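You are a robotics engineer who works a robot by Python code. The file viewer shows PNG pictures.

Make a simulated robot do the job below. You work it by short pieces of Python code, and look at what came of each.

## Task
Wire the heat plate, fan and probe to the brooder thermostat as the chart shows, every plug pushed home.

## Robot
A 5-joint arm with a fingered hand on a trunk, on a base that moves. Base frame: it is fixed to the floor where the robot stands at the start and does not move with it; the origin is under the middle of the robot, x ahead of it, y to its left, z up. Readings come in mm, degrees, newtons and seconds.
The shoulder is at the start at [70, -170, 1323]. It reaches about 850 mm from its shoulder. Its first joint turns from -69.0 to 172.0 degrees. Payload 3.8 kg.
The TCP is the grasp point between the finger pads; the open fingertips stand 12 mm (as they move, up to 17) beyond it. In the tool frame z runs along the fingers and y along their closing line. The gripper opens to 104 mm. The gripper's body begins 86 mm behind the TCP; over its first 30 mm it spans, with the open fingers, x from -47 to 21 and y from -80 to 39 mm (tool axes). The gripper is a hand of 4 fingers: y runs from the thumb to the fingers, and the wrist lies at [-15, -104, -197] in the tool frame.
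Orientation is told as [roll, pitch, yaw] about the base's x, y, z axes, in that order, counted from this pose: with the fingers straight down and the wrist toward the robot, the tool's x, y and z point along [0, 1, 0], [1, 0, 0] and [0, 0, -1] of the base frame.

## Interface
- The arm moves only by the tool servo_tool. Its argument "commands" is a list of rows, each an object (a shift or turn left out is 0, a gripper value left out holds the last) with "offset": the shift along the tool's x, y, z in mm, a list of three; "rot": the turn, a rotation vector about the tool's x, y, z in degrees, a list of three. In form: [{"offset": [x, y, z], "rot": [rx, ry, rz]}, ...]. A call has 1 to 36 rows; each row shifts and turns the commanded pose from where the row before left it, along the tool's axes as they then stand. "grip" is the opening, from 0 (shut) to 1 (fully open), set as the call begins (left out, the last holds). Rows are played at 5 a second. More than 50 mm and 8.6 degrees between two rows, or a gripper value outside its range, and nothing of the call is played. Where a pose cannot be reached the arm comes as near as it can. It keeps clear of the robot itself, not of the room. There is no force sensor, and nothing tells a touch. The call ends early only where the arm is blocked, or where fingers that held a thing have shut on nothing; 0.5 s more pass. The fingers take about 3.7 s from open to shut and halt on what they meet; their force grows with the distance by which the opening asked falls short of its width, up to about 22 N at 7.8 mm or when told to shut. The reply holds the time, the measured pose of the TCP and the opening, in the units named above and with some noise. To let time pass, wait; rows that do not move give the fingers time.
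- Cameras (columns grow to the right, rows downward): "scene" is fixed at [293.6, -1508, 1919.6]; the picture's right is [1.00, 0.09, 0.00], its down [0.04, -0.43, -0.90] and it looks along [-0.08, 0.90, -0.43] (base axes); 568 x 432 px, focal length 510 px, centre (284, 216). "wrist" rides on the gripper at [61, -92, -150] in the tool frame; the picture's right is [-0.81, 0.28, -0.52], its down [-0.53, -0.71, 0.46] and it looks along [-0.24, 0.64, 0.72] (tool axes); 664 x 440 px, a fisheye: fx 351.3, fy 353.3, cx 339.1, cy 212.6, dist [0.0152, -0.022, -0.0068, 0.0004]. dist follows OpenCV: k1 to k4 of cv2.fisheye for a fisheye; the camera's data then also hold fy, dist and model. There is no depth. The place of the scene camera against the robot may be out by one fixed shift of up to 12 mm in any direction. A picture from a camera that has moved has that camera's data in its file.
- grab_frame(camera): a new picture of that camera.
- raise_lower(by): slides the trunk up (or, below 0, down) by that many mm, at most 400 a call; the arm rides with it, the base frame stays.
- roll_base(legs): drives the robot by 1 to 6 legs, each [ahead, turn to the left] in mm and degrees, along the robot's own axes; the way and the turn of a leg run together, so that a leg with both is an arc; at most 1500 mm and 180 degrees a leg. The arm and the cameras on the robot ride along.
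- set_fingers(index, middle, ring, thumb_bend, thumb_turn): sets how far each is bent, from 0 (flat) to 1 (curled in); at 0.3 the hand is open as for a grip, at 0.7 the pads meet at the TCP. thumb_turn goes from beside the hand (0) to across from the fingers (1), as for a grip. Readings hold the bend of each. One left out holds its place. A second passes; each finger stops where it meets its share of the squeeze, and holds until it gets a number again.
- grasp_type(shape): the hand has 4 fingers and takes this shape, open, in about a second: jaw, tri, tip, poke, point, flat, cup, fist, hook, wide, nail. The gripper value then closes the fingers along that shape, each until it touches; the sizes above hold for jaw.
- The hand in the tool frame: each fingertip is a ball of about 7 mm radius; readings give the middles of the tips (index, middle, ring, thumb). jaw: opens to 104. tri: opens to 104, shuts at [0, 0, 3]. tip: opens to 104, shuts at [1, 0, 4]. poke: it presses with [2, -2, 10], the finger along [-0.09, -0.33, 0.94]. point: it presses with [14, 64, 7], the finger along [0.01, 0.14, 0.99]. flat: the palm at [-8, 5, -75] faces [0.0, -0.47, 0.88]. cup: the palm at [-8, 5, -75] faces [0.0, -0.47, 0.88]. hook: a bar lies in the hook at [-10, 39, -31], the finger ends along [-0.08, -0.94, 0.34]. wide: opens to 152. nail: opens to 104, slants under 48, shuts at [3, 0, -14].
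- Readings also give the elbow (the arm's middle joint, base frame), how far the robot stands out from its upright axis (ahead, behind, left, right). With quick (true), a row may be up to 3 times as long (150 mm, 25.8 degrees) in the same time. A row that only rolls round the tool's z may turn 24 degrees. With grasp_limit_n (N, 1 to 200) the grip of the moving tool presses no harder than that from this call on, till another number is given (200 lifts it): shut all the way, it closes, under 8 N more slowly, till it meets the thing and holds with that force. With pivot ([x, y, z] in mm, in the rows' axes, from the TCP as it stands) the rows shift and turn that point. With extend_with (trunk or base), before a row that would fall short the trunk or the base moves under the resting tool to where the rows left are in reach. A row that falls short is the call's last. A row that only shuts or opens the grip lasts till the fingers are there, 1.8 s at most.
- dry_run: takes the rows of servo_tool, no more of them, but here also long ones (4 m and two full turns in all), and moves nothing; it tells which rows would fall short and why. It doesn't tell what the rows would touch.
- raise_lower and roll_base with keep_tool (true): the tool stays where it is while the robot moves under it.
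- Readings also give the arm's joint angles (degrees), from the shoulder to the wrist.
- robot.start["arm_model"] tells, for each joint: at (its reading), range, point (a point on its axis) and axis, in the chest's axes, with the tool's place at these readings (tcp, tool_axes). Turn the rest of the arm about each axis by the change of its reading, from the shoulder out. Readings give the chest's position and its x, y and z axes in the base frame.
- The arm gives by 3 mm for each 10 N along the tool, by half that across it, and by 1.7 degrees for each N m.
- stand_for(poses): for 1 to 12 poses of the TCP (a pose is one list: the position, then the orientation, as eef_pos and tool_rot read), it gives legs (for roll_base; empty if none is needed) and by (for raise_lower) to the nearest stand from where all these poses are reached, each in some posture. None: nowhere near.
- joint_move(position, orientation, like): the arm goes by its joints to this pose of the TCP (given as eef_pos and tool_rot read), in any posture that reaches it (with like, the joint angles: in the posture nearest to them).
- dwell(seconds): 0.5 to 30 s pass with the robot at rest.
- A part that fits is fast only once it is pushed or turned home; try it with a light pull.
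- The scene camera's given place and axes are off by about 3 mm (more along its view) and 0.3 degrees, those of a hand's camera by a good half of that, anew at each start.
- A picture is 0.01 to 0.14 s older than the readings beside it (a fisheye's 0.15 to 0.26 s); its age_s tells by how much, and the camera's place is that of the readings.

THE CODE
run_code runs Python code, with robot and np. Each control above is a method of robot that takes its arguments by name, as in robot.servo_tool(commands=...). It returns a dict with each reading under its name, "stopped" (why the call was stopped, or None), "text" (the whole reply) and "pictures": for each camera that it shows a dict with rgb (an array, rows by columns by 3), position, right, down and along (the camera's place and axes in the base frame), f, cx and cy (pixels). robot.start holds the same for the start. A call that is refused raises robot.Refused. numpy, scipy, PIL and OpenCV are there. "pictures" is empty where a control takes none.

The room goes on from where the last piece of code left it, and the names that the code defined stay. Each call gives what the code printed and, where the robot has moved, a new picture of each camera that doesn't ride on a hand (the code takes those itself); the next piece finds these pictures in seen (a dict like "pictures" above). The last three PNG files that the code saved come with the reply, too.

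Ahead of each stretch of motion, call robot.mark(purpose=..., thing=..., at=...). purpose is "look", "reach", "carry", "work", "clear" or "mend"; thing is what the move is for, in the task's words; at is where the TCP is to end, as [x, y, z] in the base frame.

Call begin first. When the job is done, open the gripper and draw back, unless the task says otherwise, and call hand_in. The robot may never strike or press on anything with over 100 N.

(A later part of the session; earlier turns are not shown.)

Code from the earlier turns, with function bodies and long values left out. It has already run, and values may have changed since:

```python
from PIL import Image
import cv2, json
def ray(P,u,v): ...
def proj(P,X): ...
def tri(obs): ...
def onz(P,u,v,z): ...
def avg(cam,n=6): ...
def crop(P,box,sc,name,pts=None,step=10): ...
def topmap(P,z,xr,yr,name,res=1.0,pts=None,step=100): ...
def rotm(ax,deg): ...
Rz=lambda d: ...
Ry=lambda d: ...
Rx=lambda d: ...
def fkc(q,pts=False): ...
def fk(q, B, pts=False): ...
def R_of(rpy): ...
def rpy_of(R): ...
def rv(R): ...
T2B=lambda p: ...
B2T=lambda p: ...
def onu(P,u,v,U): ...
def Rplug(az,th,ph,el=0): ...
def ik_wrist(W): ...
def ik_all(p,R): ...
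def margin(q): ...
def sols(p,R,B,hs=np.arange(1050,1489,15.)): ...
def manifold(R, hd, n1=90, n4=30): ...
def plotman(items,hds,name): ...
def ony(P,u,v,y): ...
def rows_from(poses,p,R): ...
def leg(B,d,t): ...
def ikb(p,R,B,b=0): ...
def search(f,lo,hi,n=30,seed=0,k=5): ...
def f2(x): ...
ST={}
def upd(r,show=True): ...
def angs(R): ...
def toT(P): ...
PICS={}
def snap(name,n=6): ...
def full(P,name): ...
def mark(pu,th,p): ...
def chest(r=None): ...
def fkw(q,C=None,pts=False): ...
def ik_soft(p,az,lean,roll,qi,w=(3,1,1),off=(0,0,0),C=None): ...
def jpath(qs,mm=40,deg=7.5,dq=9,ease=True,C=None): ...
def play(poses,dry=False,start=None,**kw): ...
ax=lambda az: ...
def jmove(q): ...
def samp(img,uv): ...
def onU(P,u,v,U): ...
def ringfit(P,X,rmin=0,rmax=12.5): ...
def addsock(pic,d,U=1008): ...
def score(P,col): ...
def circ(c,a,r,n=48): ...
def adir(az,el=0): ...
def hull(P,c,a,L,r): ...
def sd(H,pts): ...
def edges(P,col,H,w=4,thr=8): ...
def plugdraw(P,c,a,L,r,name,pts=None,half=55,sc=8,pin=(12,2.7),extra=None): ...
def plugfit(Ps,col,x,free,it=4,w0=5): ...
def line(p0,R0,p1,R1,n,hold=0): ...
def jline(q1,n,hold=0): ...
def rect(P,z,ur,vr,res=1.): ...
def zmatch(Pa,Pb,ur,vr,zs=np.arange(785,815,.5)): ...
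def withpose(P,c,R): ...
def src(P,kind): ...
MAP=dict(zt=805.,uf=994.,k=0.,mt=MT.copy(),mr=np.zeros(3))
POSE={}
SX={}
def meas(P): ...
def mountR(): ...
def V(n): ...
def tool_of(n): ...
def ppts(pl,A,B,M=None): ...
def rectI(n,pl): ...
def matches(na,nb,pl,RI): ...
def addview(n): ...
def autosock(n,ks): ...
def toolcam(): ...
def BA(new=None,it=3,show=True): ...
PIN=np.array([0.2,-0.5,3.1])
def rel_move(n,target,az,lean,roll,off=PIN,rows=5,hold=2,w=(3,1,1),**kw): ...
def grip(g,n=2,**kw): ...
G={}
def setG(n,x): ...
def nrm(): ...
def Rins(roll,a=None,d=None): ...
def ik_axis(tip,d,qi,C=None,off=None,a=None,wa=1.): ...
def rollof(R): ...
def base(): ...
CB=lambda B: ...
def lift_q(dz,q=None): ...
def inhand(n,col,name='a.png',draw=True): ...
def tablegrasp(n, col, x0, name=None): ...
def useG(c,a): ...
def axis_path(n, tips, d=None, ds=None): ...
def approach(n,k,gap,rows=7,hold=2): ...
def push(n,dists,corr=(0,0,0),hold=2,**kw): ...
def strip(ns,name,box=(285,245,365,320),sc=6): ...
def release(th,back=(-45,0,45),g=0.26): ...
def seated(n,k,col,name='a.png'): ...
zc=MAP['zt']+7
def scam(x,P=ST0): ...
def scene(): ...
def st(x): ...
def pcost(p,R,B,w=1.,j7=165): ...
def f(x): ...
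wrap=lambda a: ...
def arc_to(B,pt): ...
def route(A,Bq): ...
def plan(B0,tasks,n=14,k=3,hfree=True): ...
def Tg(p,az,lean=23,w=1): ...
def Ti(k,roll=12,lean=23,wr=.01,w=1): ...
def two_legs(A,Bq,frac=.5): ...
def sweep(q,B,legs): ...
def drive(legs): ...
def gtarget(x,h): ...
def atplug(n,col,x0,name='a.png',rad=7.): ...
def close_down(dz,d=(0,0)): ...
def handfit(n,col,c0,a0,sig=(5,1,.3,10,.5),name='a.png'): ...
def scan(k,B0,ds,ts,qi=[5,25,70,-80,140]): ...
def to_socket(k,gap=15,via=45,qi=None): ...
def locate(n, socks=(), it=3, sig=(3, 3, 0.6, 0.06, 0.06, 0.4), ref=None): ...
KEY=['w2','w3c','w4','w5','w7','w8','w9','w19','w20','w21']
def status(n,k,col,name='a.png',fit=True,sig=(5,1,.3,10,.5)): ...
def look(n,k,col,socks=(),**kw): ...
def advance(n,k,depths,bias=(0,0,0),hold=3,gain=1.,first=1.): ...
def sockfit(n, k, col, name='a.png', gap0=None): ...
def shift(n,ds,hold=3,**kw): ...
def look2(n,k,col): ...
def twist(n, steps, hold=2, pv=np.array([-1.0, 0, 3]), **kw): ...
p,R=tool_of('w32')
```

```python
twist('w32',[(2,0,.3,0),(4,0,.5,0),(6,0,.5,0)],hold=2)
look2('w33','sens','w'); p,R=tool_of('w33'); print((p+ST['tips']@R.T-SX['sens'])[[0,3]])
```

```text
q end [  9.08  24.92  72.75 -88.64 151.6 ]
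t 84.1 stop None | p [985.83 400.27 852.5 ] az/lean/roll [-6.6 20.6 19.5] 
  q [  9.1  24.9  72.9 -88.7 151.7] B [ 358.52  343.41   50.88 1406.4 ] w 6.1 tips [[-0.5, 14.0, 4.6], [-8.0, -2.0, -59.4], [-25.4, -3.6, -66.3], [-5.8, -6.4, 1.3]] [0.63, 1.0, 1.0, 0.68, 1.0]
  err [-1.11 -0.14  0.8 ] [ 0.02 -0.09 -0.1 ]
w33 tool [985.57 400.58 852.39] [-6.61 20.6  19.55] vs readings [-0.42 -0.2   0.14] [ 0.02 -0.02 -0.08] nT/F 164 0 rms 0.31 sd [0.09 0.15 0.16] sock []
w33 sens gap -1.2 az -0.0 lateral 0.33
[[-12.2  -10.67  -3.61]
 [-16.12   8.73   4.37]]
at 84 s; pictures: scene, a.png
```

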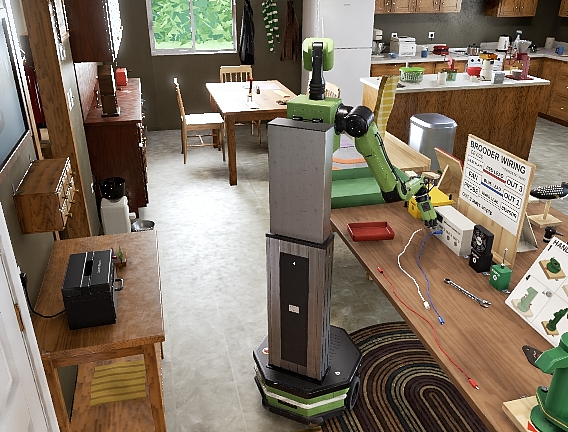

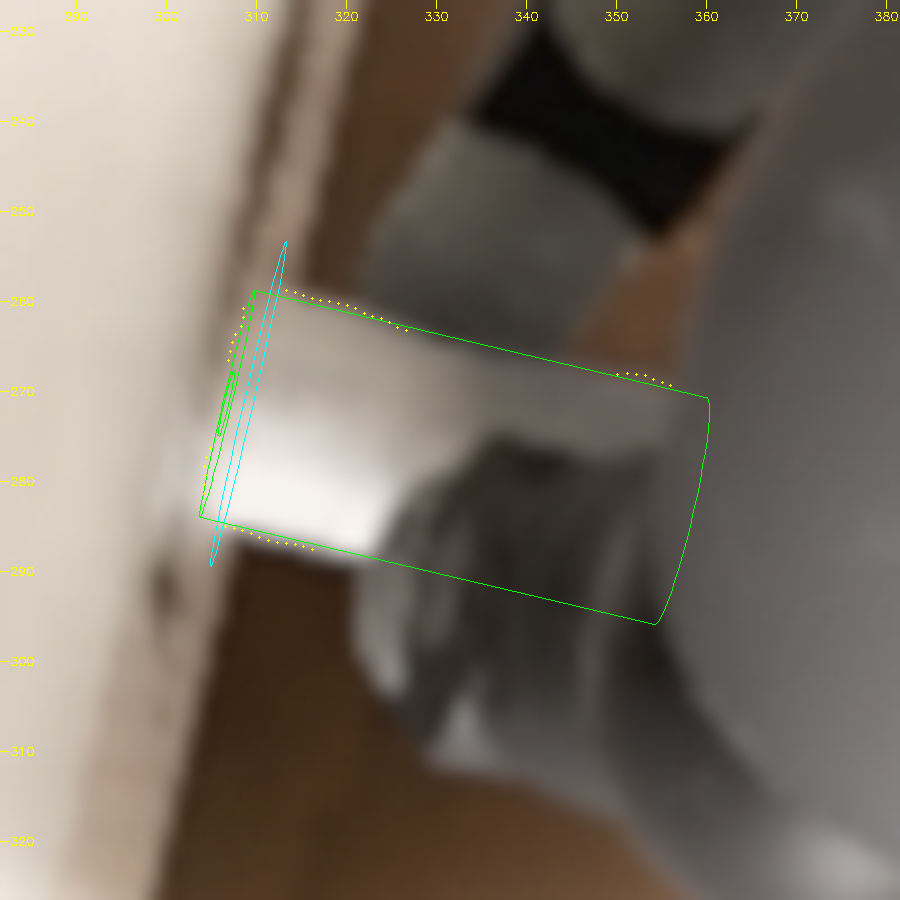

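```python
twist('w33',[(-4,-1.3,0,0),(-8,-2.6,0,0),(-11,-3.5,0,0),(-12.5,-3.7,0,0)],hold=3)
look2('w34','sens','w'); p,R=tool_of('w34'); print((p+ST['tips']@R.T-SX['sens'])[[0,3]]); strip(['w33','w34'],'b.png',sc=8)
```

```text
q end [  6.78  24.73  76.24 -90.02 152.65]
t 85.6 stop None | p [982.98 400.32 852.3 ] az/lean/roll [-5.9 21.2 19.9] 
  q [  7.3  25.1  75.5 -88.7 152.5] B [ 361.5   345.23   50.89 1407.  ] w 6.1 tips [[1.1, 13.1, 4.1], [-8.0, -2.0, -59.4], [-25.4, -3.6, -66.3], [-4.1, -6.8, 0.6]] [0.64, 1.0, 1.0, 0.68, 1.0]
  err [ 8.49  2.77 -0.23] [ 0.39 -0.6   0.44]
w34 tool [983.15 400.04 852.37] [-6.02 21.27 20.01] vs readings [-0.3  -0.37 -0.21] [ 0.    0.01 -0.06] nT/F 163 0 rms 0.32 sd [0.08 0.15 0.16] sock []
w34 sens gap 0.3 az -0.4 lateral 0.27
[[-13.09 -10.8   -2.42]
 [-17.27   7.96   5.68]]
at 86 s; pictures: scene, a.png, b.png
```

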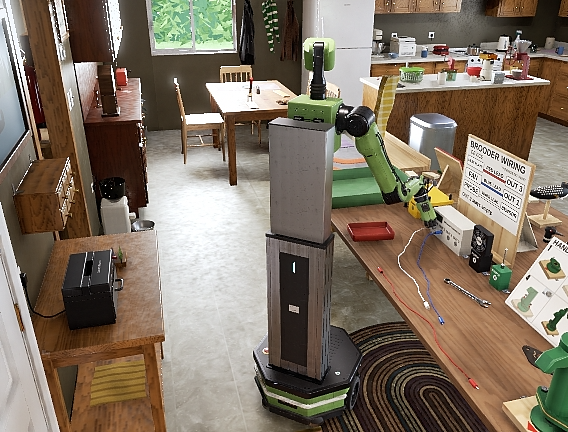

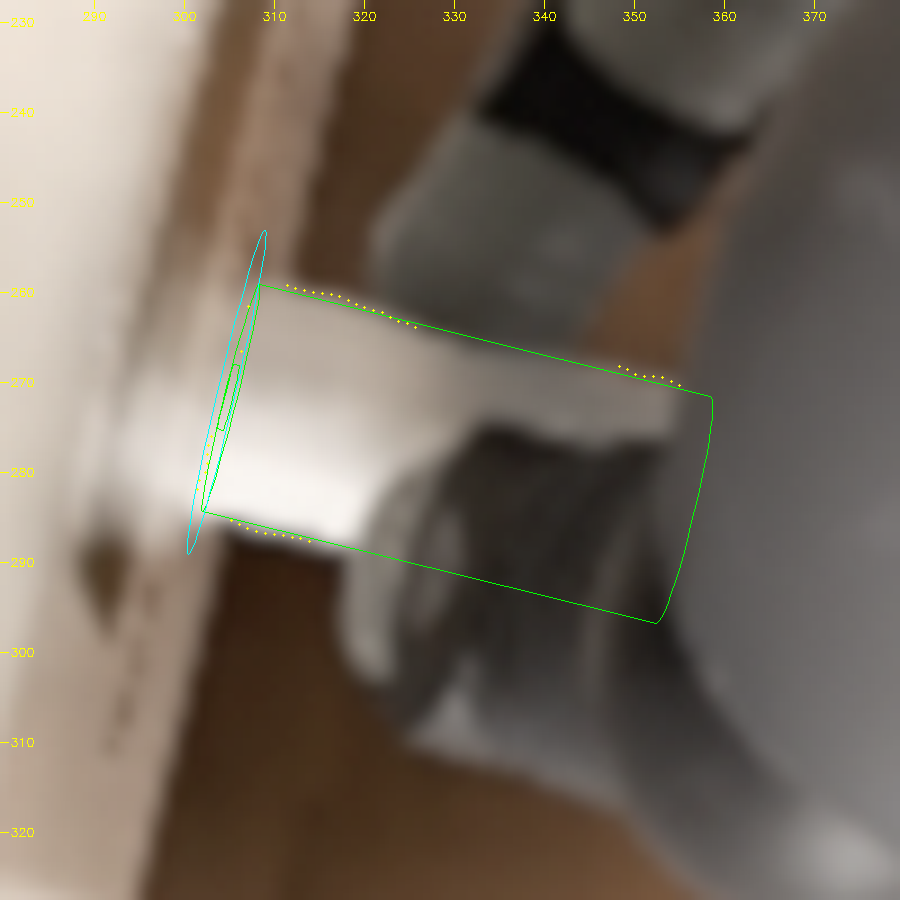

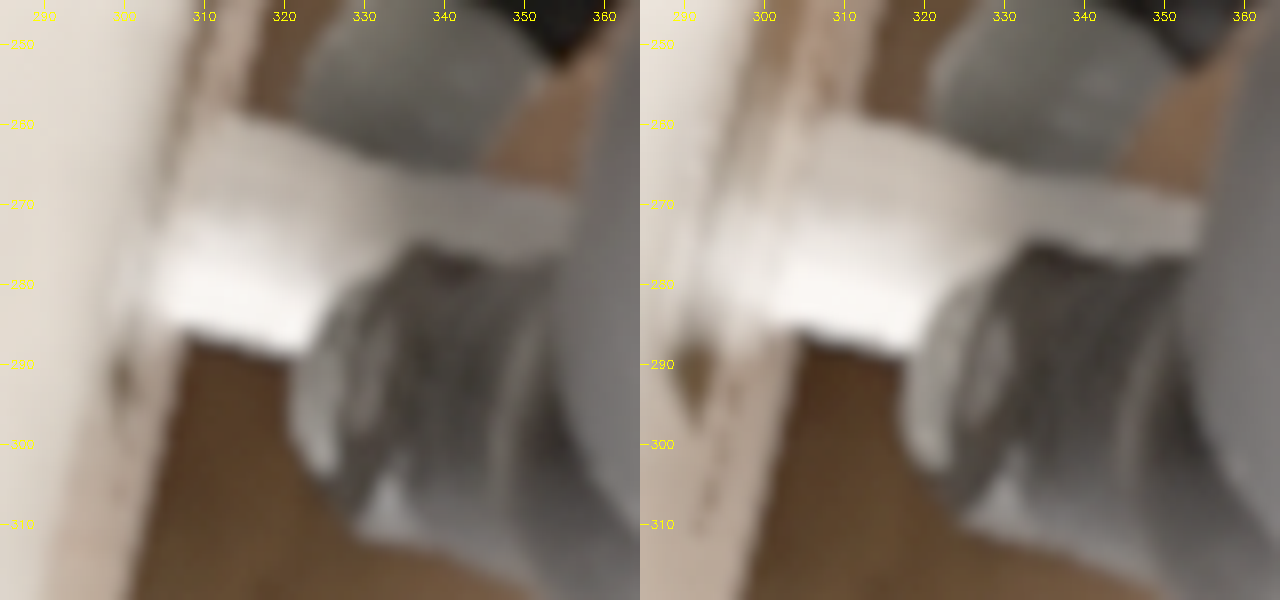

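```python
twist('w34',[(-1.5,-.3,-.3,0),(-3.2,-.6,-.6,0)],hold=3)
look2('w35','sens','w'); p,R=tool_of('w35'); print((p+ST['tips']@R.T-SX['sens'])[[0,3]]); strip(['w34','w35'],'b.png',sc=8)
```

```text
q end [  6.74  25.01  76.21 -88.87 152.76]
t 86.7 stop None | p [982.77 400.61 853.2 ] az/lean/roll [-5.9 21.4 20.1] 
  q [  6.9  25.1  76.1 -88.7 152.7] B [ 362.78  344.67   50.88 1406.  ] w 6.5 tips [[1.1, 13.1, 4.1], [-8.0, -2.0, -59.4], [-25.4, -3.6, -66.3], [-4.1, -6.8, 0.6]] [0.64, 1.0, 1.0, 0.68, 1.0]
  err [2.12 0.54 0.6 ] [ 0.04 -0.06  0.03]
w35 tool [982.3  399.93 852.06] [-5.94 21.42 20.19] vs readings [-0.4  -0.39 -0.42] [ 0.07  0.01 -0.06] nT/F 168 0 rms 0.32 sd [0.08 0.15 0.16] sock []
w35 sens gap 0.6 az -0.6 lateral 0.33
[[-13.92 -10.9   -2.76]
 [-18.12   7.85   5.38]]
at 87 s; pictures: scene, a.png, b.png
```

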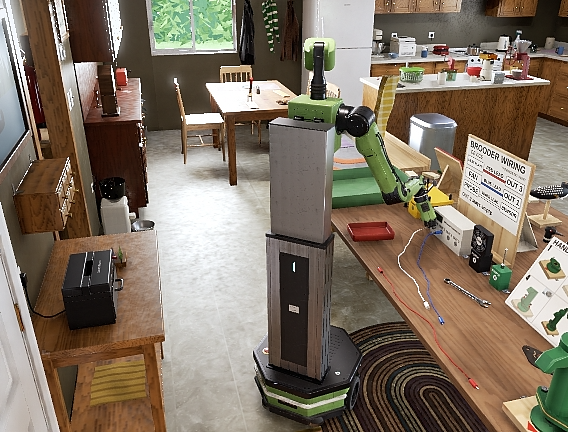

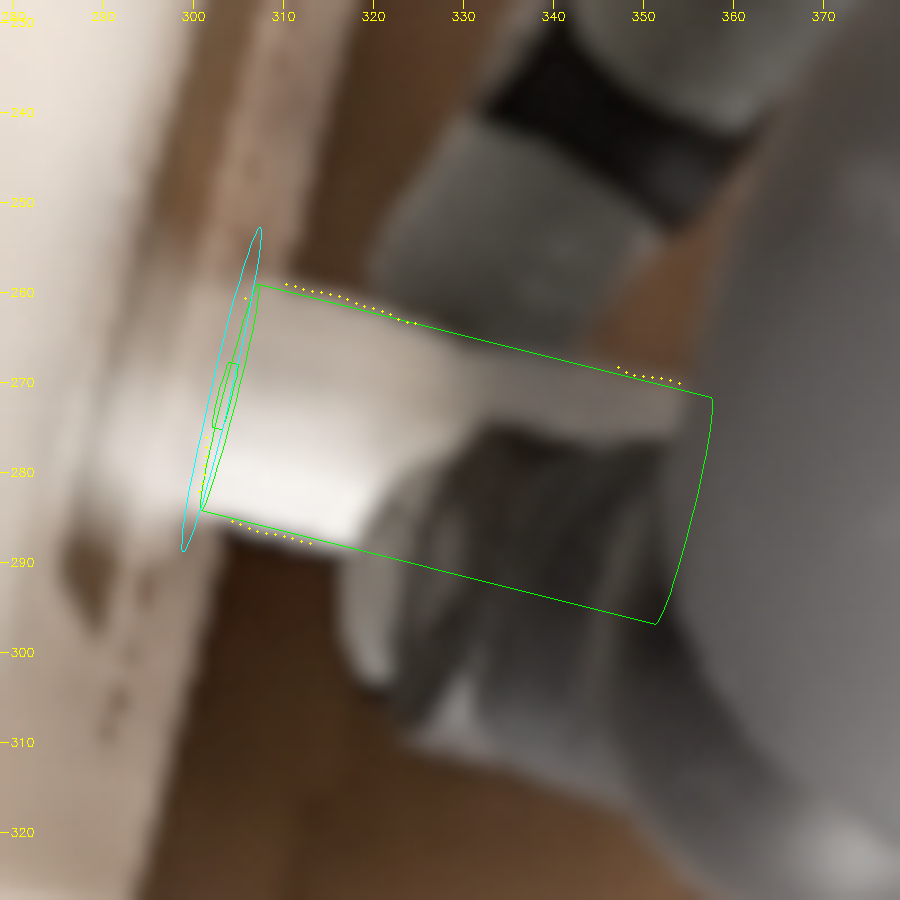

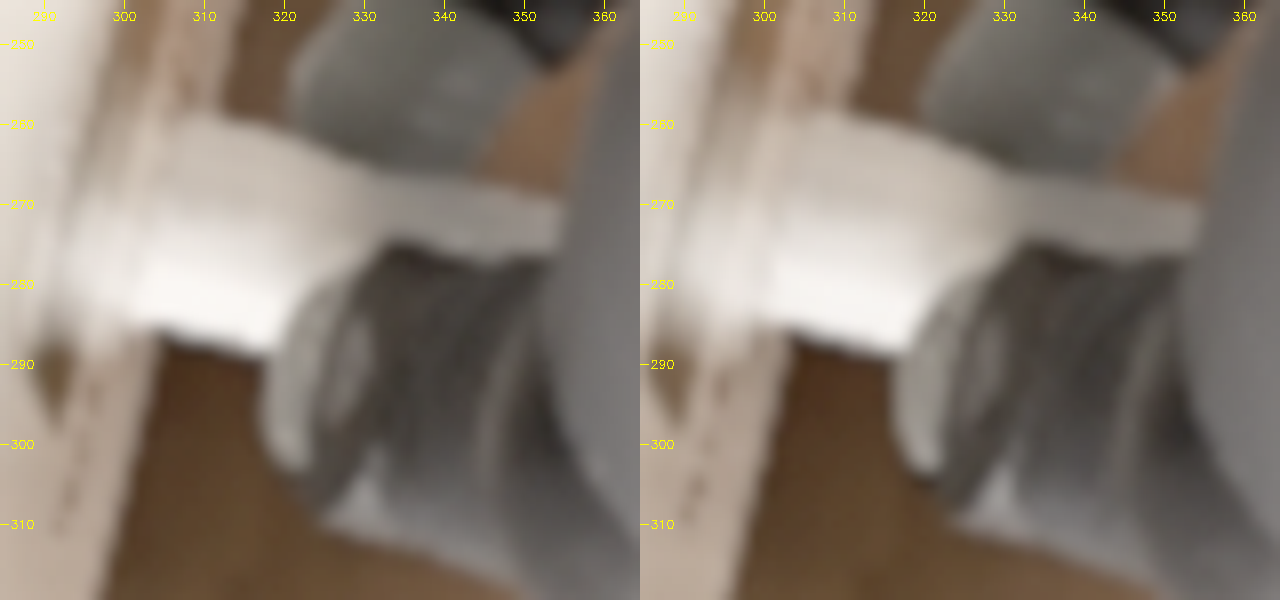

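```python
def pinch_q(pos,lean=23,yaw=0,qi=None,C=None):
    a=np.array([np.cos(np.radians(lean))*np.cos(np.radians(yaw)),np.sin(np.radians(yaw)),np.sin(np.radians(lean))*np.cos(np.radians(yaw))])
    q,e=ik_axis(np.array(pos,float),nrm(),ST['q'] if qi is None else qi,C,off=PIN,a=a); assert e<.2; return q
s0=fkw(ST['q']); up=np.array([-.15,-np.sin(np.radians(20)),np.cos(np.radians(20))])
qb=pinch_q(SX['o1']-20*nrm()+[-2,-7,26],yaw=-3); print(qb,angs(fkw(qb)[1]))
q0_=lift_q([1.2,0,0]); q1=lift_q(up*10); q2=lift_q(up*24)
Q,ps=jpath([q2,lift_q([-8,-35,33],ST['q']),qb],mm=20)
ps=[fkw(q0_)]*4+[fkw(q1),fkw(q2)]+ps+[ps[-1]]*4; print([p.round().tolist() for p,R in ps])
mark('mend','blue lead plug in OUT 1',SX['o1']-nrm()*18)
play(ps,start=s0,grip=.26)
P=snap('w36'); locate('w36',(),it=5,sig=(1,1,.6,.06,.06,.1)); full(P,'a.png'); seated('w36','o1','b','b.png'); seated('w36','sens','w','c.png');
```

```text
[ -1.26  31.08  85.56 -95.36 150.48] [-2.71 22.4  11.38]
[[985.0, 400.0, 852.0], [985.0, 400.0, 852.0], [985.0, 400.0, 852.0], [985.0, 400.0, 852.0], [982.0, 397.0, 862.0], [980.0, 392.0, 875.0], [978.0, 386.0, 880.0], [976.0, 371.0, 885.0], [975.0, 355.0, 883.0], [975.0, 339.0, 879.0], [974.0, 331.0, 876.0], [974.0, 331.0, 876.0], [974.0, 331.0, 876.0], [974.0, 331.0, 876.0], [974.0, 331.0, 876.0]]
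t 89.8 stop None | p [971.6  332.77 875.7 ] az/lean/roll [-2.4 22.2 11.5] 
  q [ -1.4  30.9  85.8 -95.3 150.3] B [ 362.44  345.21   50.89 1406.  ] w 27.2 tips [[-0.8, 21.2, 4.6], [-7.5, -3.7, -47.6], [-25.7, -6.7, -54.8], [0.2, -21.8, 3.1]] [0.59, 0.93, 0.95, 0.59, 1.0]
  err [-2.83  1.32 -0.14] [0.13 0.19 0.34]
w36 tool [971.59 332.62 875.23] [-2.47 22.24 11.5 ] vs readings [-0.49 -0.36 -0.21] [-0.04 -0.01 -0.06] nT/F 97 0 rms 0.35 sd [0.14 0.19 0.2 ] sock []
o1 offset from flush [-1.8   1.25  0.   -3.7 ] 0.23400633598082748
sens offset from flush [-0.66  0.15  0.   -0.82] 0.23894105477712355
at 90 s; pictures: scene, a.png, b.png, c.png
```

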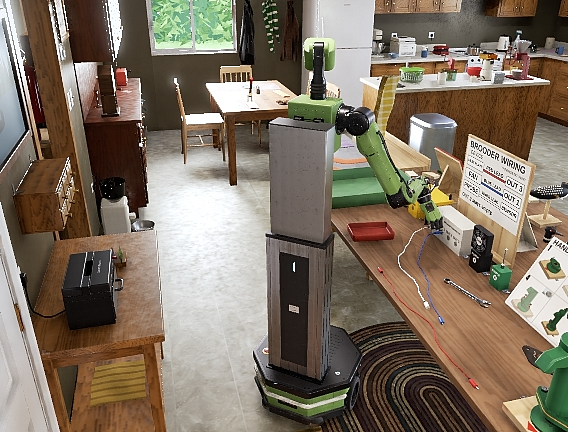

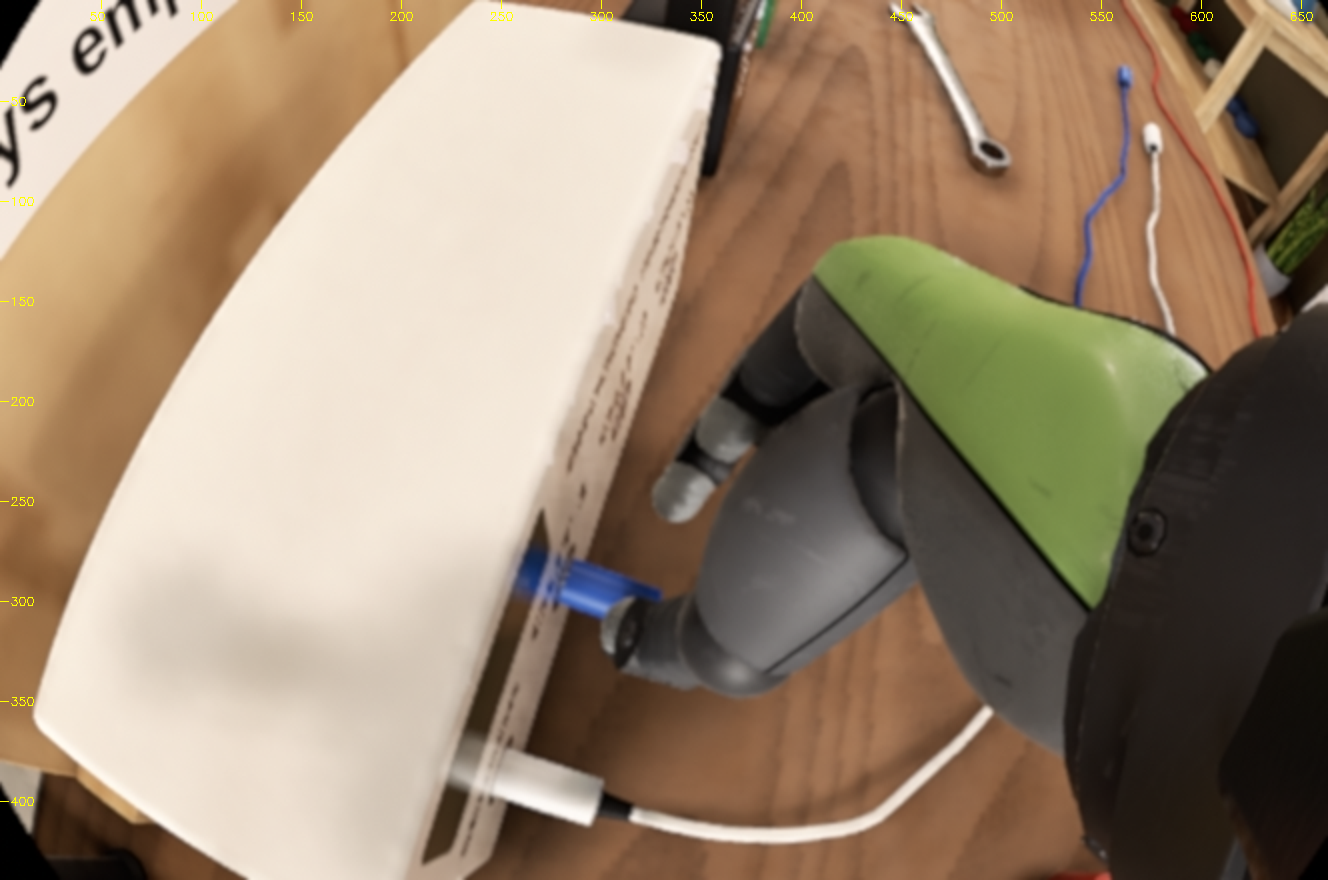

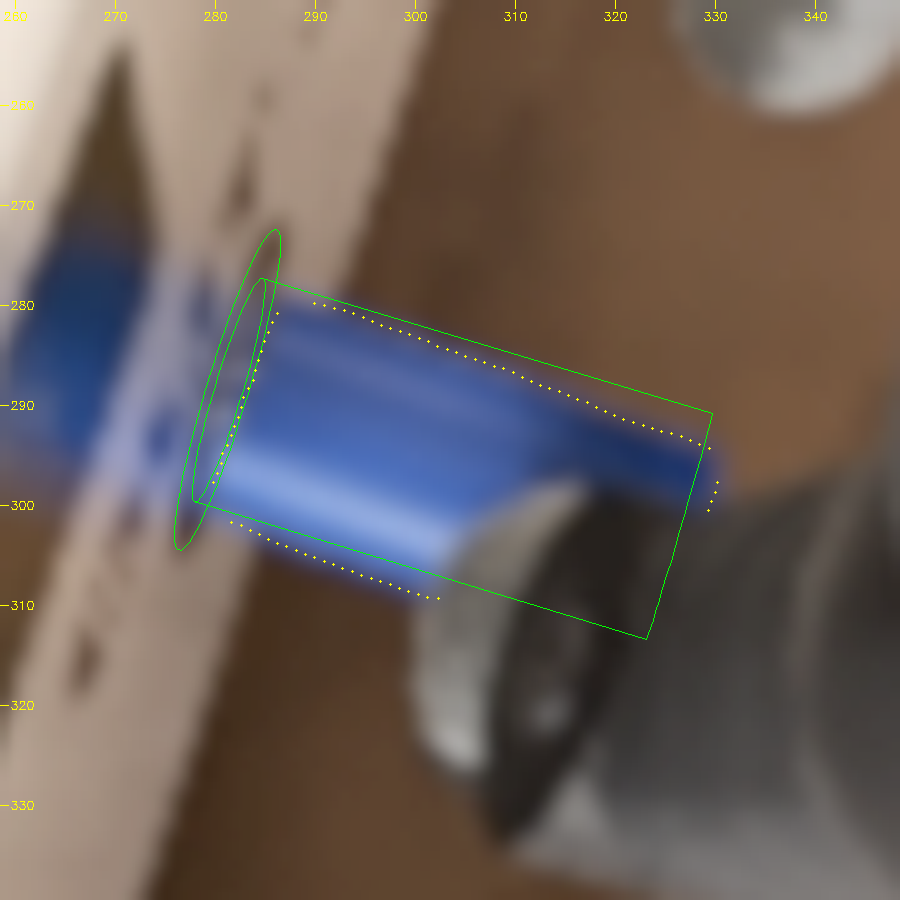

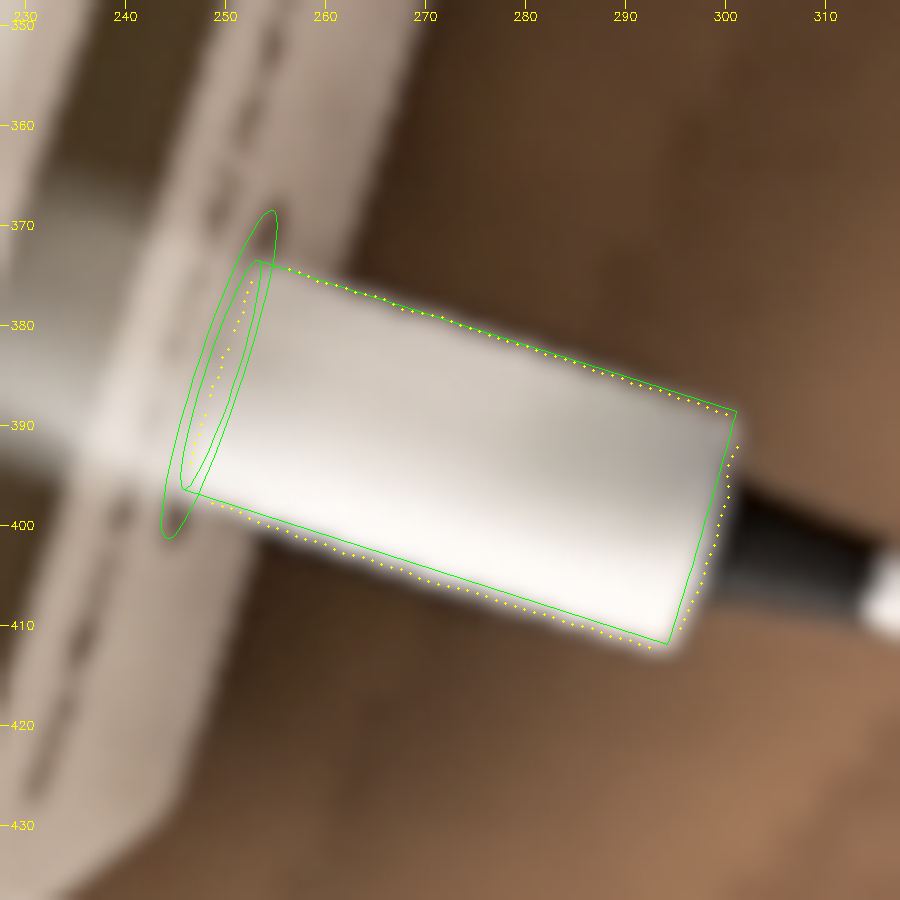

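```python
p,R=tool_of('w36'); s0=fkw(ST['q']); sh=s0[0]+s0[1]@PIN-(p+R@PIN)
qb=pinch_q(SX['o1']-20.5*nrm()+[0,1.0,-.6]+sh,lean=24,yaw=-5); print(qb,angs(fkw(qb)[1]))
play(jline(qb,4,3),start=s0)
G['pin']=10; x=look2('w37','o1','b'); p,R=tool_of('w37'); print((p+ST['tips']@R.T-SX['o1'])[[0,3]])
```

```text
[  0.3   29.06  79.58 -89.45 153.01] [-4.81 22.7  14.52]
t 91.3 stop None | p [977.51 339.91 849.2 ] az/lean/roll [-5.  22.5 14.4] 
  q [  0.7  29.   79.1 -89.6 152.9] B [ 362.44  345.21   50.89 1406.  ] w 27.2 tips [[-0.8, 21.2, 4.6], [-7.5, -3.7, -47.6], [-25.7, -6.7, -54.8], [0.2, -21.8, 3.1]] [0.59, 0.93, 0.95, 0.59, 1.0]
  err [ 0.78 -0.18  0.02] [-0.1   0.2  -0.14]
w37 tool [976.64 339.49 849.31] [-5.07 22.52 14.38] vs readings [-0.76 -0.67  0.01] [-0.   -0.01 -0.03] nT/F 110 0 rms 0.32 sd [0.12 0.22 0.22] sock []
w37 o1 gap 1.7 az -4.1 lateral 0.38
[[-21.89 -19.48  -7.57]
 [-17.91  21.54   4.82]]
at 91 s; pictures: scene, a.png
```

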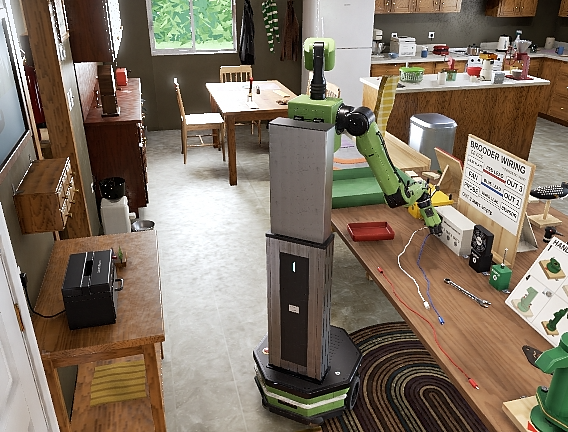

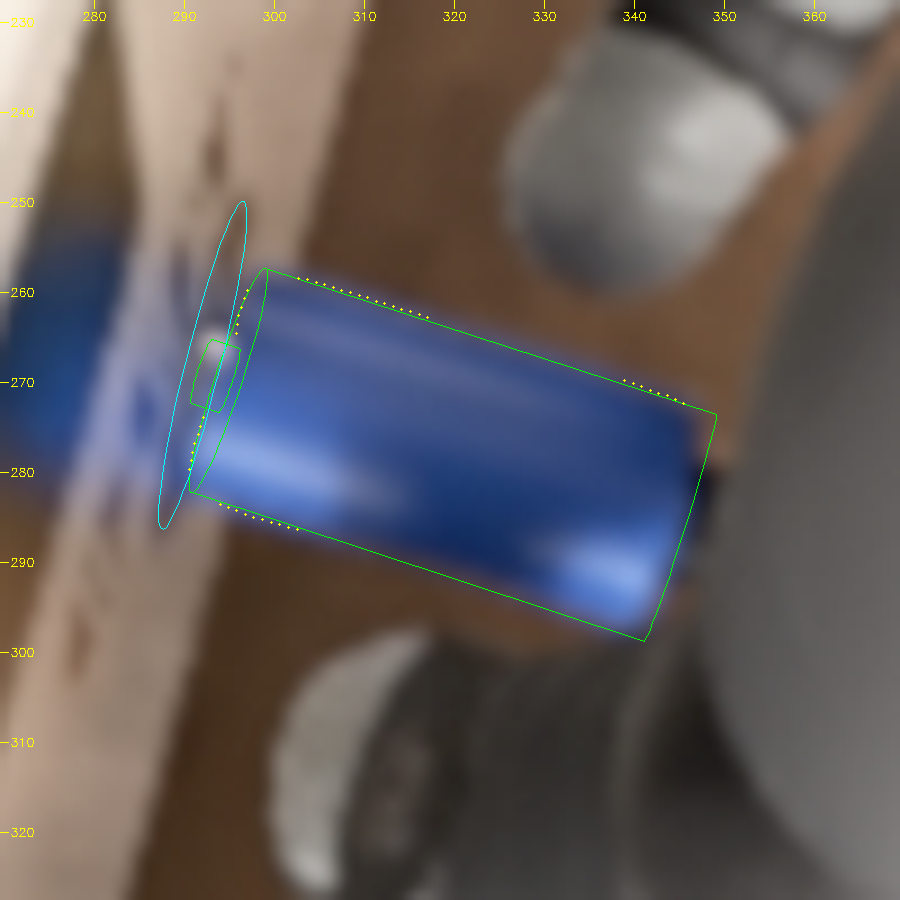

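```python
p,R=tool_of('w37'); useG(R.T@(SX['o1']-15*nrm()-p),R.T@nrm())
twist('w37',[(0,0,0,0)]*5+[(2,-.3,.4,0),(5,-.3,.7,0),(8,0,.7,0),(10.5,0,.7,0)],hold=2,grip=0.)
x=look2('w38','o1','b'); p,R=tool_of('w38'); print((p+ST['tips']@R.T-SX['o1'])[[0,3]])
```

```text
q end [  2.38  29.33  76.72 -88.83 151.97]
t 94.7 stop None | p [980.13 338.03 849.7 ] az/lean/roll [-5.3 22.2 13.9] 
  q [  1.7  29.1  77.5 -89.5 152.2] B [ 358.73  344.29   50.87 1407.4 ] w 5.7 tips [[-0.1, 10.7, 4.3], [-7.9, -2.2, -58.5], [-25.5, -4.2, -65.9], [-2.5, -9.7, 2.5]] [0.66, 1.0, 1.0, 0.67, 1.0]
  err [-8.01 -2.32 -0.  ] [-0.23  0.35 -0.15]
w38 tool [979.48 337.94 849.67] [-5.31 22.24 13.94] vs readings [-0.35 -0.39 -0.3 ] [ 0.03 -0.03 -0.02] nT/F 106 0 rms 0.33 sd [0.13 0.23 0.22] sock []
w38 o1 gap -8.7 az -0.3 lateral 0.66
[[-17.7  -11.13  -4.01]
 [-18.77   8.67   1.64]]
at 95 s; pictures: scene, a.png
```

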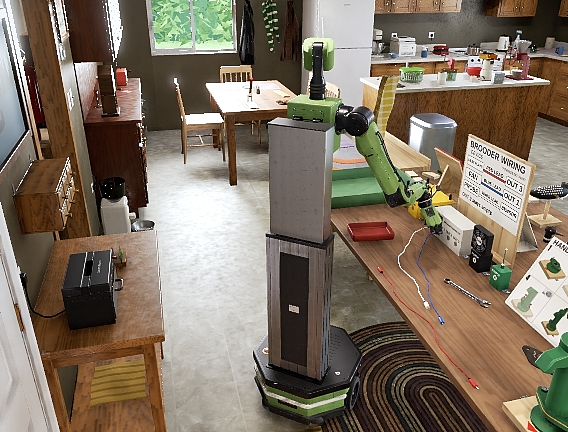

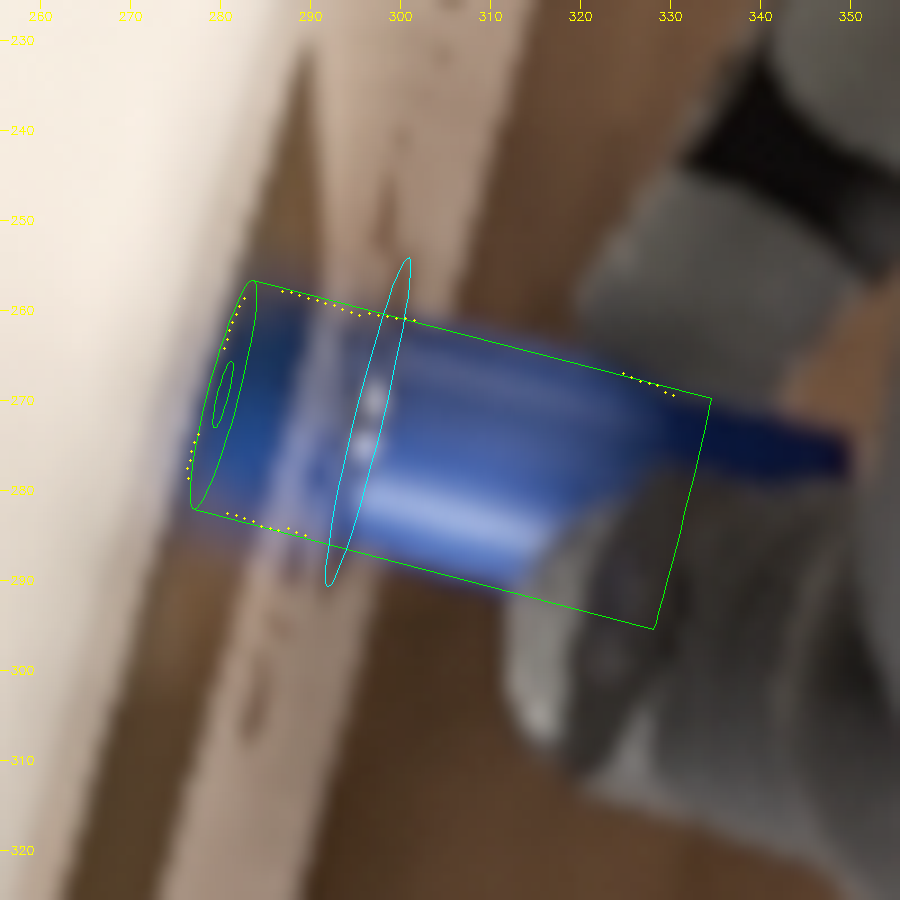

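```python
def facezoom(ns,k,name,half=(12,36)):
    ims=[]
    for n in ns:
        P=V(n); w=P['position']-SX[k]; w-=nrm()*(w@nrm()); w/=np.linalg.norm(w); e=np.cross(w,nrm())
        A,B=np.meshgrid(np.arange(-13,13,.08),np.arange(6,-34,-.08),indexing='ij'); uv=proj(P,SX[k]+np.outer(A.ravel(),e)+np.outer(B.ravel(),nrm())).astype(np.float32)
        im=cv2.remap((255*(P['rgb']/255.)**.8).astype(np.uint8),uv[:,0].reshape(A.shape),uv[:,1].reshape(A.shape),cv2.INTER_CUBIC)
        for b in (0,-1,-2,-28,-29,-30): X=int((6-b)/.08); cv2.line(im,(X,0),(X,60),(0,255,0),1); cv2.line(im,(X,265),(X,325),(0,255,0),1)
        for a in (-7,7): Y=int((a+13)/.08); cv2.line(im,(470,Y),(500,Y),(0,255,0),1)
        cv2.putText(im,n+' '+k,(150,20),0,.6,(255,255,0),1); ims.append(im)
    while len(ims)%2: ims.append(ims[0]*0)
    Image.fromarray(np.vstack([np.hstack(ims[i:i+2]) for i in range(0,len(ims),2)])).save(name)
def look3(n,k,prev=()):
    P=snap(n); locate(n,(),it=5,sig=(1,1,.6,.06,.06,.1)); p,R=tool_of(n); T=(p+ST['tips']@R.T-SX[k])[[0,3]]; print('tips',T[0],T[1],'mid',T.mean(0)); facezoom(list(prev)+[n],k,'a.png'); return P
twist('w38',[(2,.5,.6,0),(4,1,1.2,0),(6,1.2,1.2,0)],hold=2)
P=look3('w39','o1',['w31','w37','w38'])
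```

```text
q end [  2.75  29.24  76.25 -89.2  151.66]
t 95.9 stop None | p [983.7  339.43 850.9 ] az/lean/roll [-5.4 22.2 13.8] 
  q [  2.5  29.2  76.6 -89.6 151.8] B [ 357.19  345.05   50.87 1406.5 ] w 5.6 tips [[-0.1, 10.7, 4.3], [-7.9, -2.2, -58.5], [-25.5, -4.2, -65.9], [-4.1, -9.6, 1.8]] [0.66, 1.0, 1.0, 0.67, 1.0]
  err [-1.82  0.05 -1.18] [-0.08  0.06 -0.11]
w39 tool [982.01 338.44 851.5 ] [-5.42 22.15 13.76] vs readings [-0.24 -0.98  0.19] [-0.05  0.01  0.01] nT/F 106 0 rms 0.36 sd [0.12 0.22 0.23] sock []
tips [-15.2  -10.64  -2.16] [-17.98   9.23   3.45] mid [-16.59  -0.7    0.65]
at 96 s; pictures: scene, a.png
```

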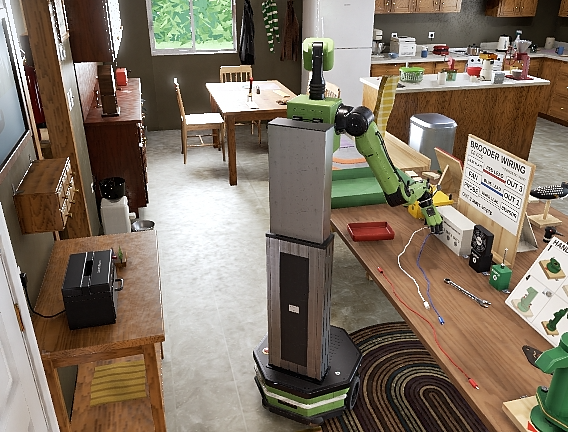

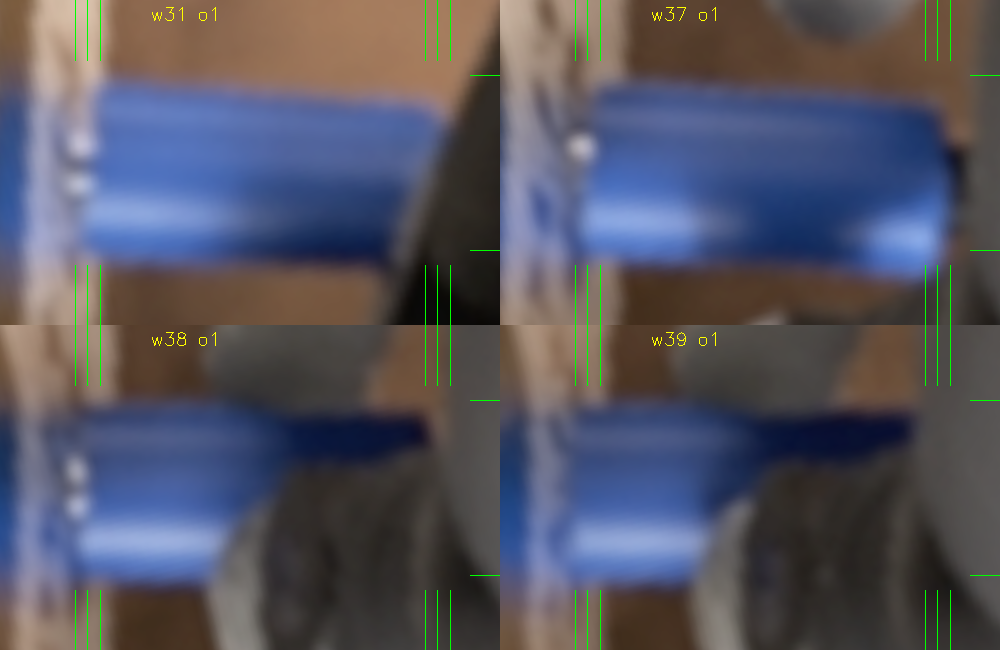

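```python
twist('w39',[(-4,-.4,-.2,0),(-9,-1,-.4,0),(-12.7,-1.4,-.5,0)],hold=2)
P=look3('w40','o1')
def release(th,back=(-20,0,40),g=0.26,pre=(0,0,0)):
    mark('clear',th,ST['p']+back); s0=fkw(ST['q']); up=-s0[1][:,2]
    qa=lift_q(pre); q1=lift_q(up*10); q2=lift_q(up*23); q3=lift_q(back)
    return play([fkw(qa)]*4+[fkw(q1),fkw(q2),fkw((q2+q3)/2)]+[fkw(q3)]*4,start=s0,grip=g)
release('blue lead plug',back=(-22,-12,48))
P=look3('w41','o1',['w37','w39','w40']); facezoom(['w35','w36','w39','w41'],'sens','b.png')
S1=scene(); topmap(S1,zc-3,(550,1020),(-560,450),'c.png',.8,step=50)
for col,uv in (('b',(562,38)),('w',(576,69))):
    c=onz(V('w36'),*uv,MAP['zt']+7); print(col,c,plugfit([V('w36'),V('w41')],col,np.r_[c,-104,0,28,7],[0,1,3],w0=2.5)[0])
```

```text
q end [  0.36  28.91  79.57 -90.64 152.9 ]
t 96.9 stop None | p [980.42 338.25 851.5 ] az/lean/roll [-5.  22.7 14.2] 
  q [  0.9  29.3  78.8 -89.6 152.8] B [ 362.19  345.4    50.9  1407.9 ] w 5.5 tips [[1.1, 9.7, 4.3], [-7.9, -2.2, -58.5], [-25.5, -4.2, -65.9], [-2.0, -10.2, 2.2]] [0.66, 1.0, 1.0, 0.67, 1.0]
  err [10.96  0.29  0.49] [ 0.33 -0.58  0.32]
w40 tool [979.94 338.54 851.35] [-5.07 22.66 14.17] vs readings [-0.25 -0.51 -0.37] [-0.03  0.04 -0.03] nT/F 111 0 rms 0.37 sd [0.12 0.22 0.22] sock []
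tips [-15.99  -9.75  -1.67] [-17.96   9.61   3.93] mid [-16.98  -0.07   1.13]
t 100.1 stop None | p [959.28 328.2  897.9 ] az/lean/roll [-4.8 24.8 11.7] 
  q [  -4.5   32.    93.2 -100.2  155.4] B [ 362.17  345.94   50.89 1408.  ] w 27.3 tips [[0.2, 21.0, 4.4], [-9.3, -3.8, -48.2], [-24.7, -7.0, -56.1], [-0.1, -21.8, 2.0]] [0.58, 0.93, 0.95, 0.6, 1.0]
  err [ 0.86  1.14 -2.46] [0.07 0.15 0.37]
w41 tool [958.28 326.98 897.86] [-4.88 24.83 11.78] vs readings [-0.99 -1.24 -0.62] [ 0.04 -0.01 -0.07] nT/F 92 65 rms 0.45 sd [0.04 0.09 0.14] sock []
tips [-39.22 -32.43  42.54] [-36.97   9.01  53.29] mid [-38.09 -11.71  47.91]
b [ 683.26 -222.06  809.25] [ 684.44 -216.45  809.25 -103.54    0.     28.      7.  ]
w [ 678.51 -122.15  809.25] [ 679.08 -120.36  809.25 -102.33    0.     28.      7.  ]
at 100 s; pictures: scene, a.png, b.png, c.png
```

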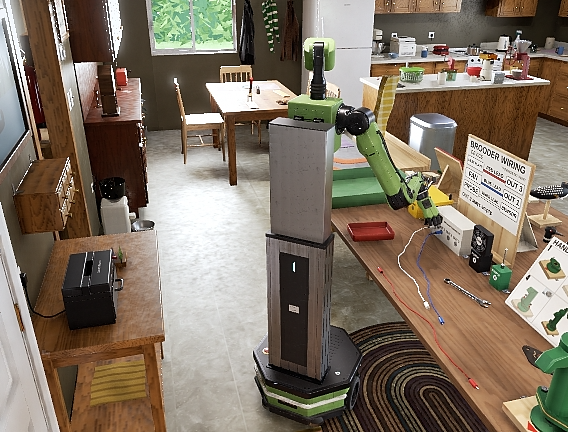

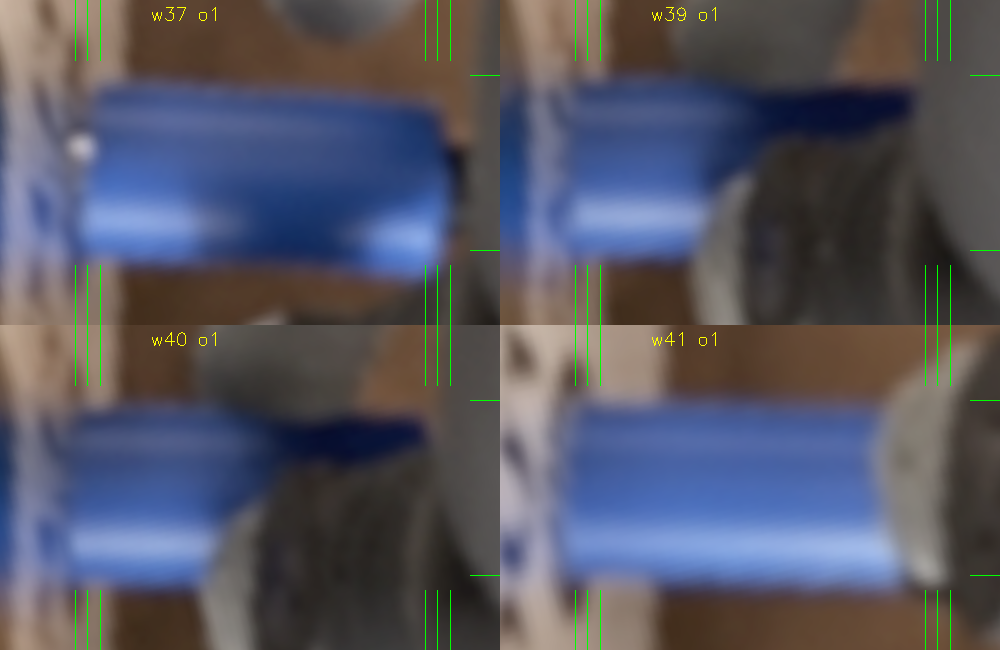

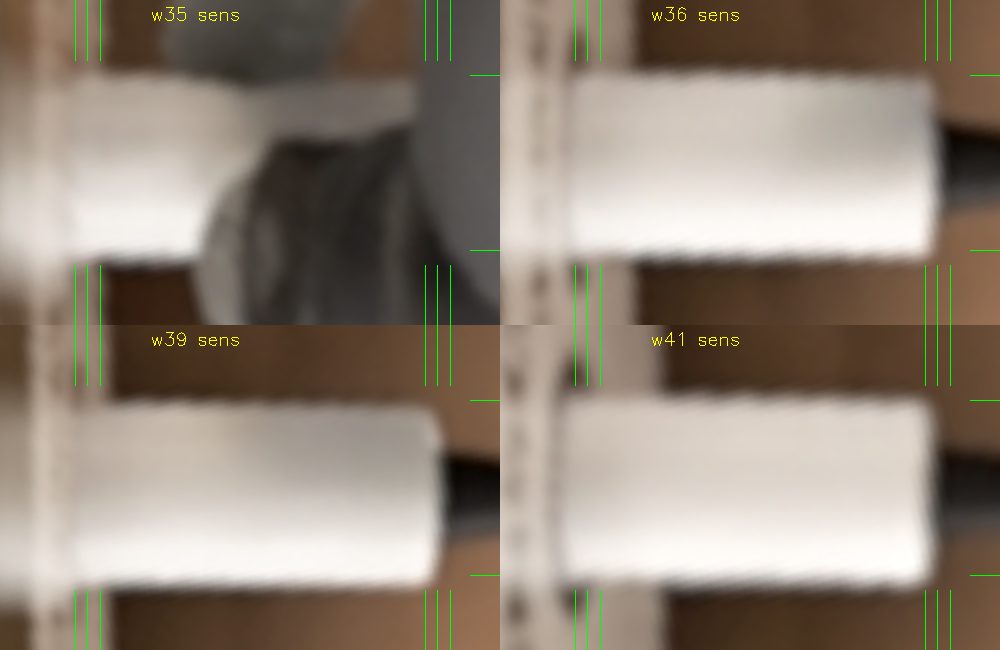

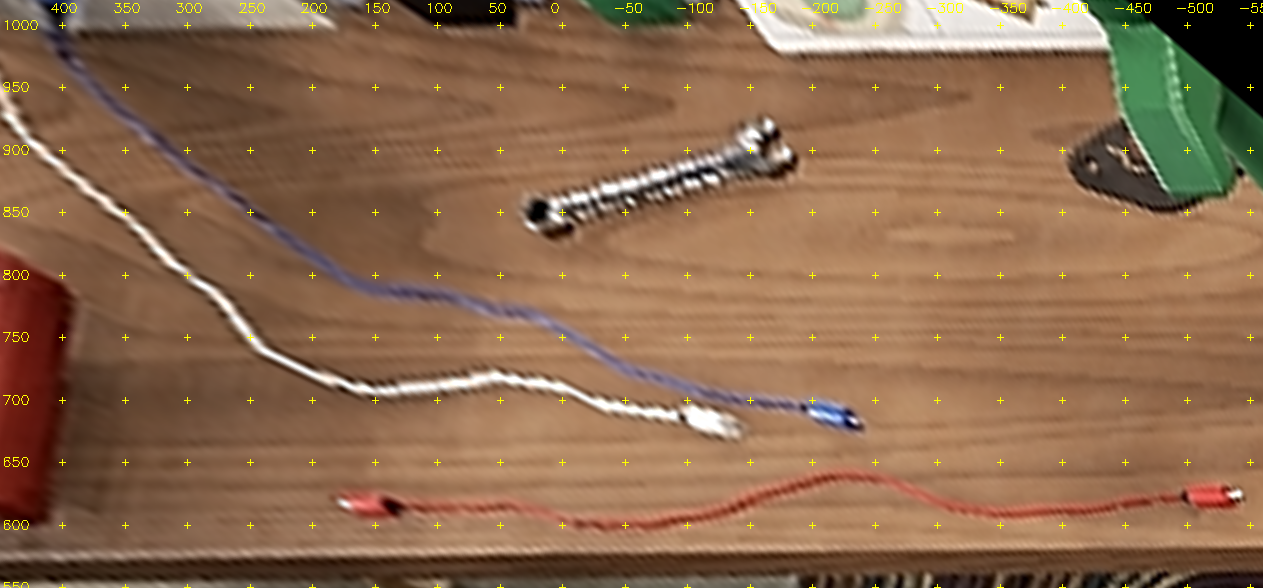

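```python
KEY+=['w36','w41']; B0=base(); print(B0,ST['q'])
out=plan(B0,[Tg((685,-212),-103.5,23),Ti('fan',15),Tg((680,-116),-102,23)],n=16,k=6)
```

```text
[ 372.3   361.14   50.89 1408.  ] [  -4.5   32.    93.2 -100.2  155.4]
cost 16.4
   [ 502.  426.  -14. 1354.] [ 22.  34.  42. -97. 165.] e 0.1 [[76.0, -16.0], [78.0, -48.0]]
   [ 349.  454.    5. 1360.] [ 28.  22.  55. -64.  97.] e -2.8 [[-78.0, -2.0], [-78.0, 21.0]]
   [ 501.  517.  -14. 1360.] [ 20.  33.  45. -97. 165.] e 0.0 [[0.0, 18.0], [165.0, 0.0], [0.0, -37.0]]
cost 16.4
   [ 502.  426.  -14. 1354.] [ 22.  34.  42. -98. 165.] e 0.1 [[76.0, -16.0], [78.0, -48.0]]
   [ 349.  454.    5. 1360.] [ 28.  22.  55. -64.  97.] e -2.8 [[-78.0, -2.0], [-78.0, 21.0]]
   [ 501.  517.  -14. 1360.] [ 20.  33.  45. -97. 165.] e 0.0 [[0.0, 18.0], [165.0, 0.0], [0.0, -37.0]]
cost 16.4
   [ 502.  426.  -14. 1354.] [ 22.  34.  42. -98. 165.] e 0.1 [[76.0, -16.0], [78.0, -48.0]]
   [ 349.  454.    5. 1360.] [ 28.  22.  55. -64.  97.] e -2.8 [[-78.0, -2.0], [-78.0, 21.0]]
   [ 501.  517.  -14. 1360.] [ 20.  33.  45. -97. 165.] e 0.0 [[0.0, 18.0], [164.0, 0.0], [0.0, -37.0]]
cost 16.4
   [ 502.  426.  -14. 1354.] [ 22.  34.  42. -98. 165.] e 0.1 [[76.0, -16.0], [78.0, -48.0]]
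   [ 349.  454.    5. 1360.] [ 28.  22.  55. -64.  97.] e -2.9 [[-78.0, -2.0], [-78.0, 21.0]]
   [ 501.  517.  -14. 1360.] [ 20.  33.  45. -97. 165.] e 0.0 [[0.0, 18.0], [165.0, 0.0], [0.0, -37.0]]
cost 16.4
   [ 502.  426.  -14. 1354.] [ 22.  34.  42. -98. 165.] e 0.1 [[76.0, -16.0], [78.0, -48.0]]
   [ 349.  454.    5. 1360.] [ 28.  22.  55. -64.  97.] e -2.9 [[-78.0, -2.0], [-78.0, 21.0]]
   [ 501.  517.  -14. 1360.] [ 20.  33.  45. -97. 165.] e 0.0 [[0.0, 18.0], [165.0, 0.0], [0.0, -37.0]]
cost 16.4
   [ 502.  426.  -14. 1354.] [ 22.  34.  42. -97. 165.] e 0.1 [[76.0, -16.0], [78.0, -48.0]]
   [ 348.  454.    5. 1360.] [ 28.  22.  55. -64.  97.] e -2.8 [[-78.0, -2.0], [-79.0, 21.0]]
   [ 501.  517.  -14. 1360.] [ 20.  33.  45. -97. 165.] e 0.0 [[0.0, 18.0], [165.0, 0.0], [0.0, -36.0]]
at 100 s; pictures: none, as the robot has not moved
```

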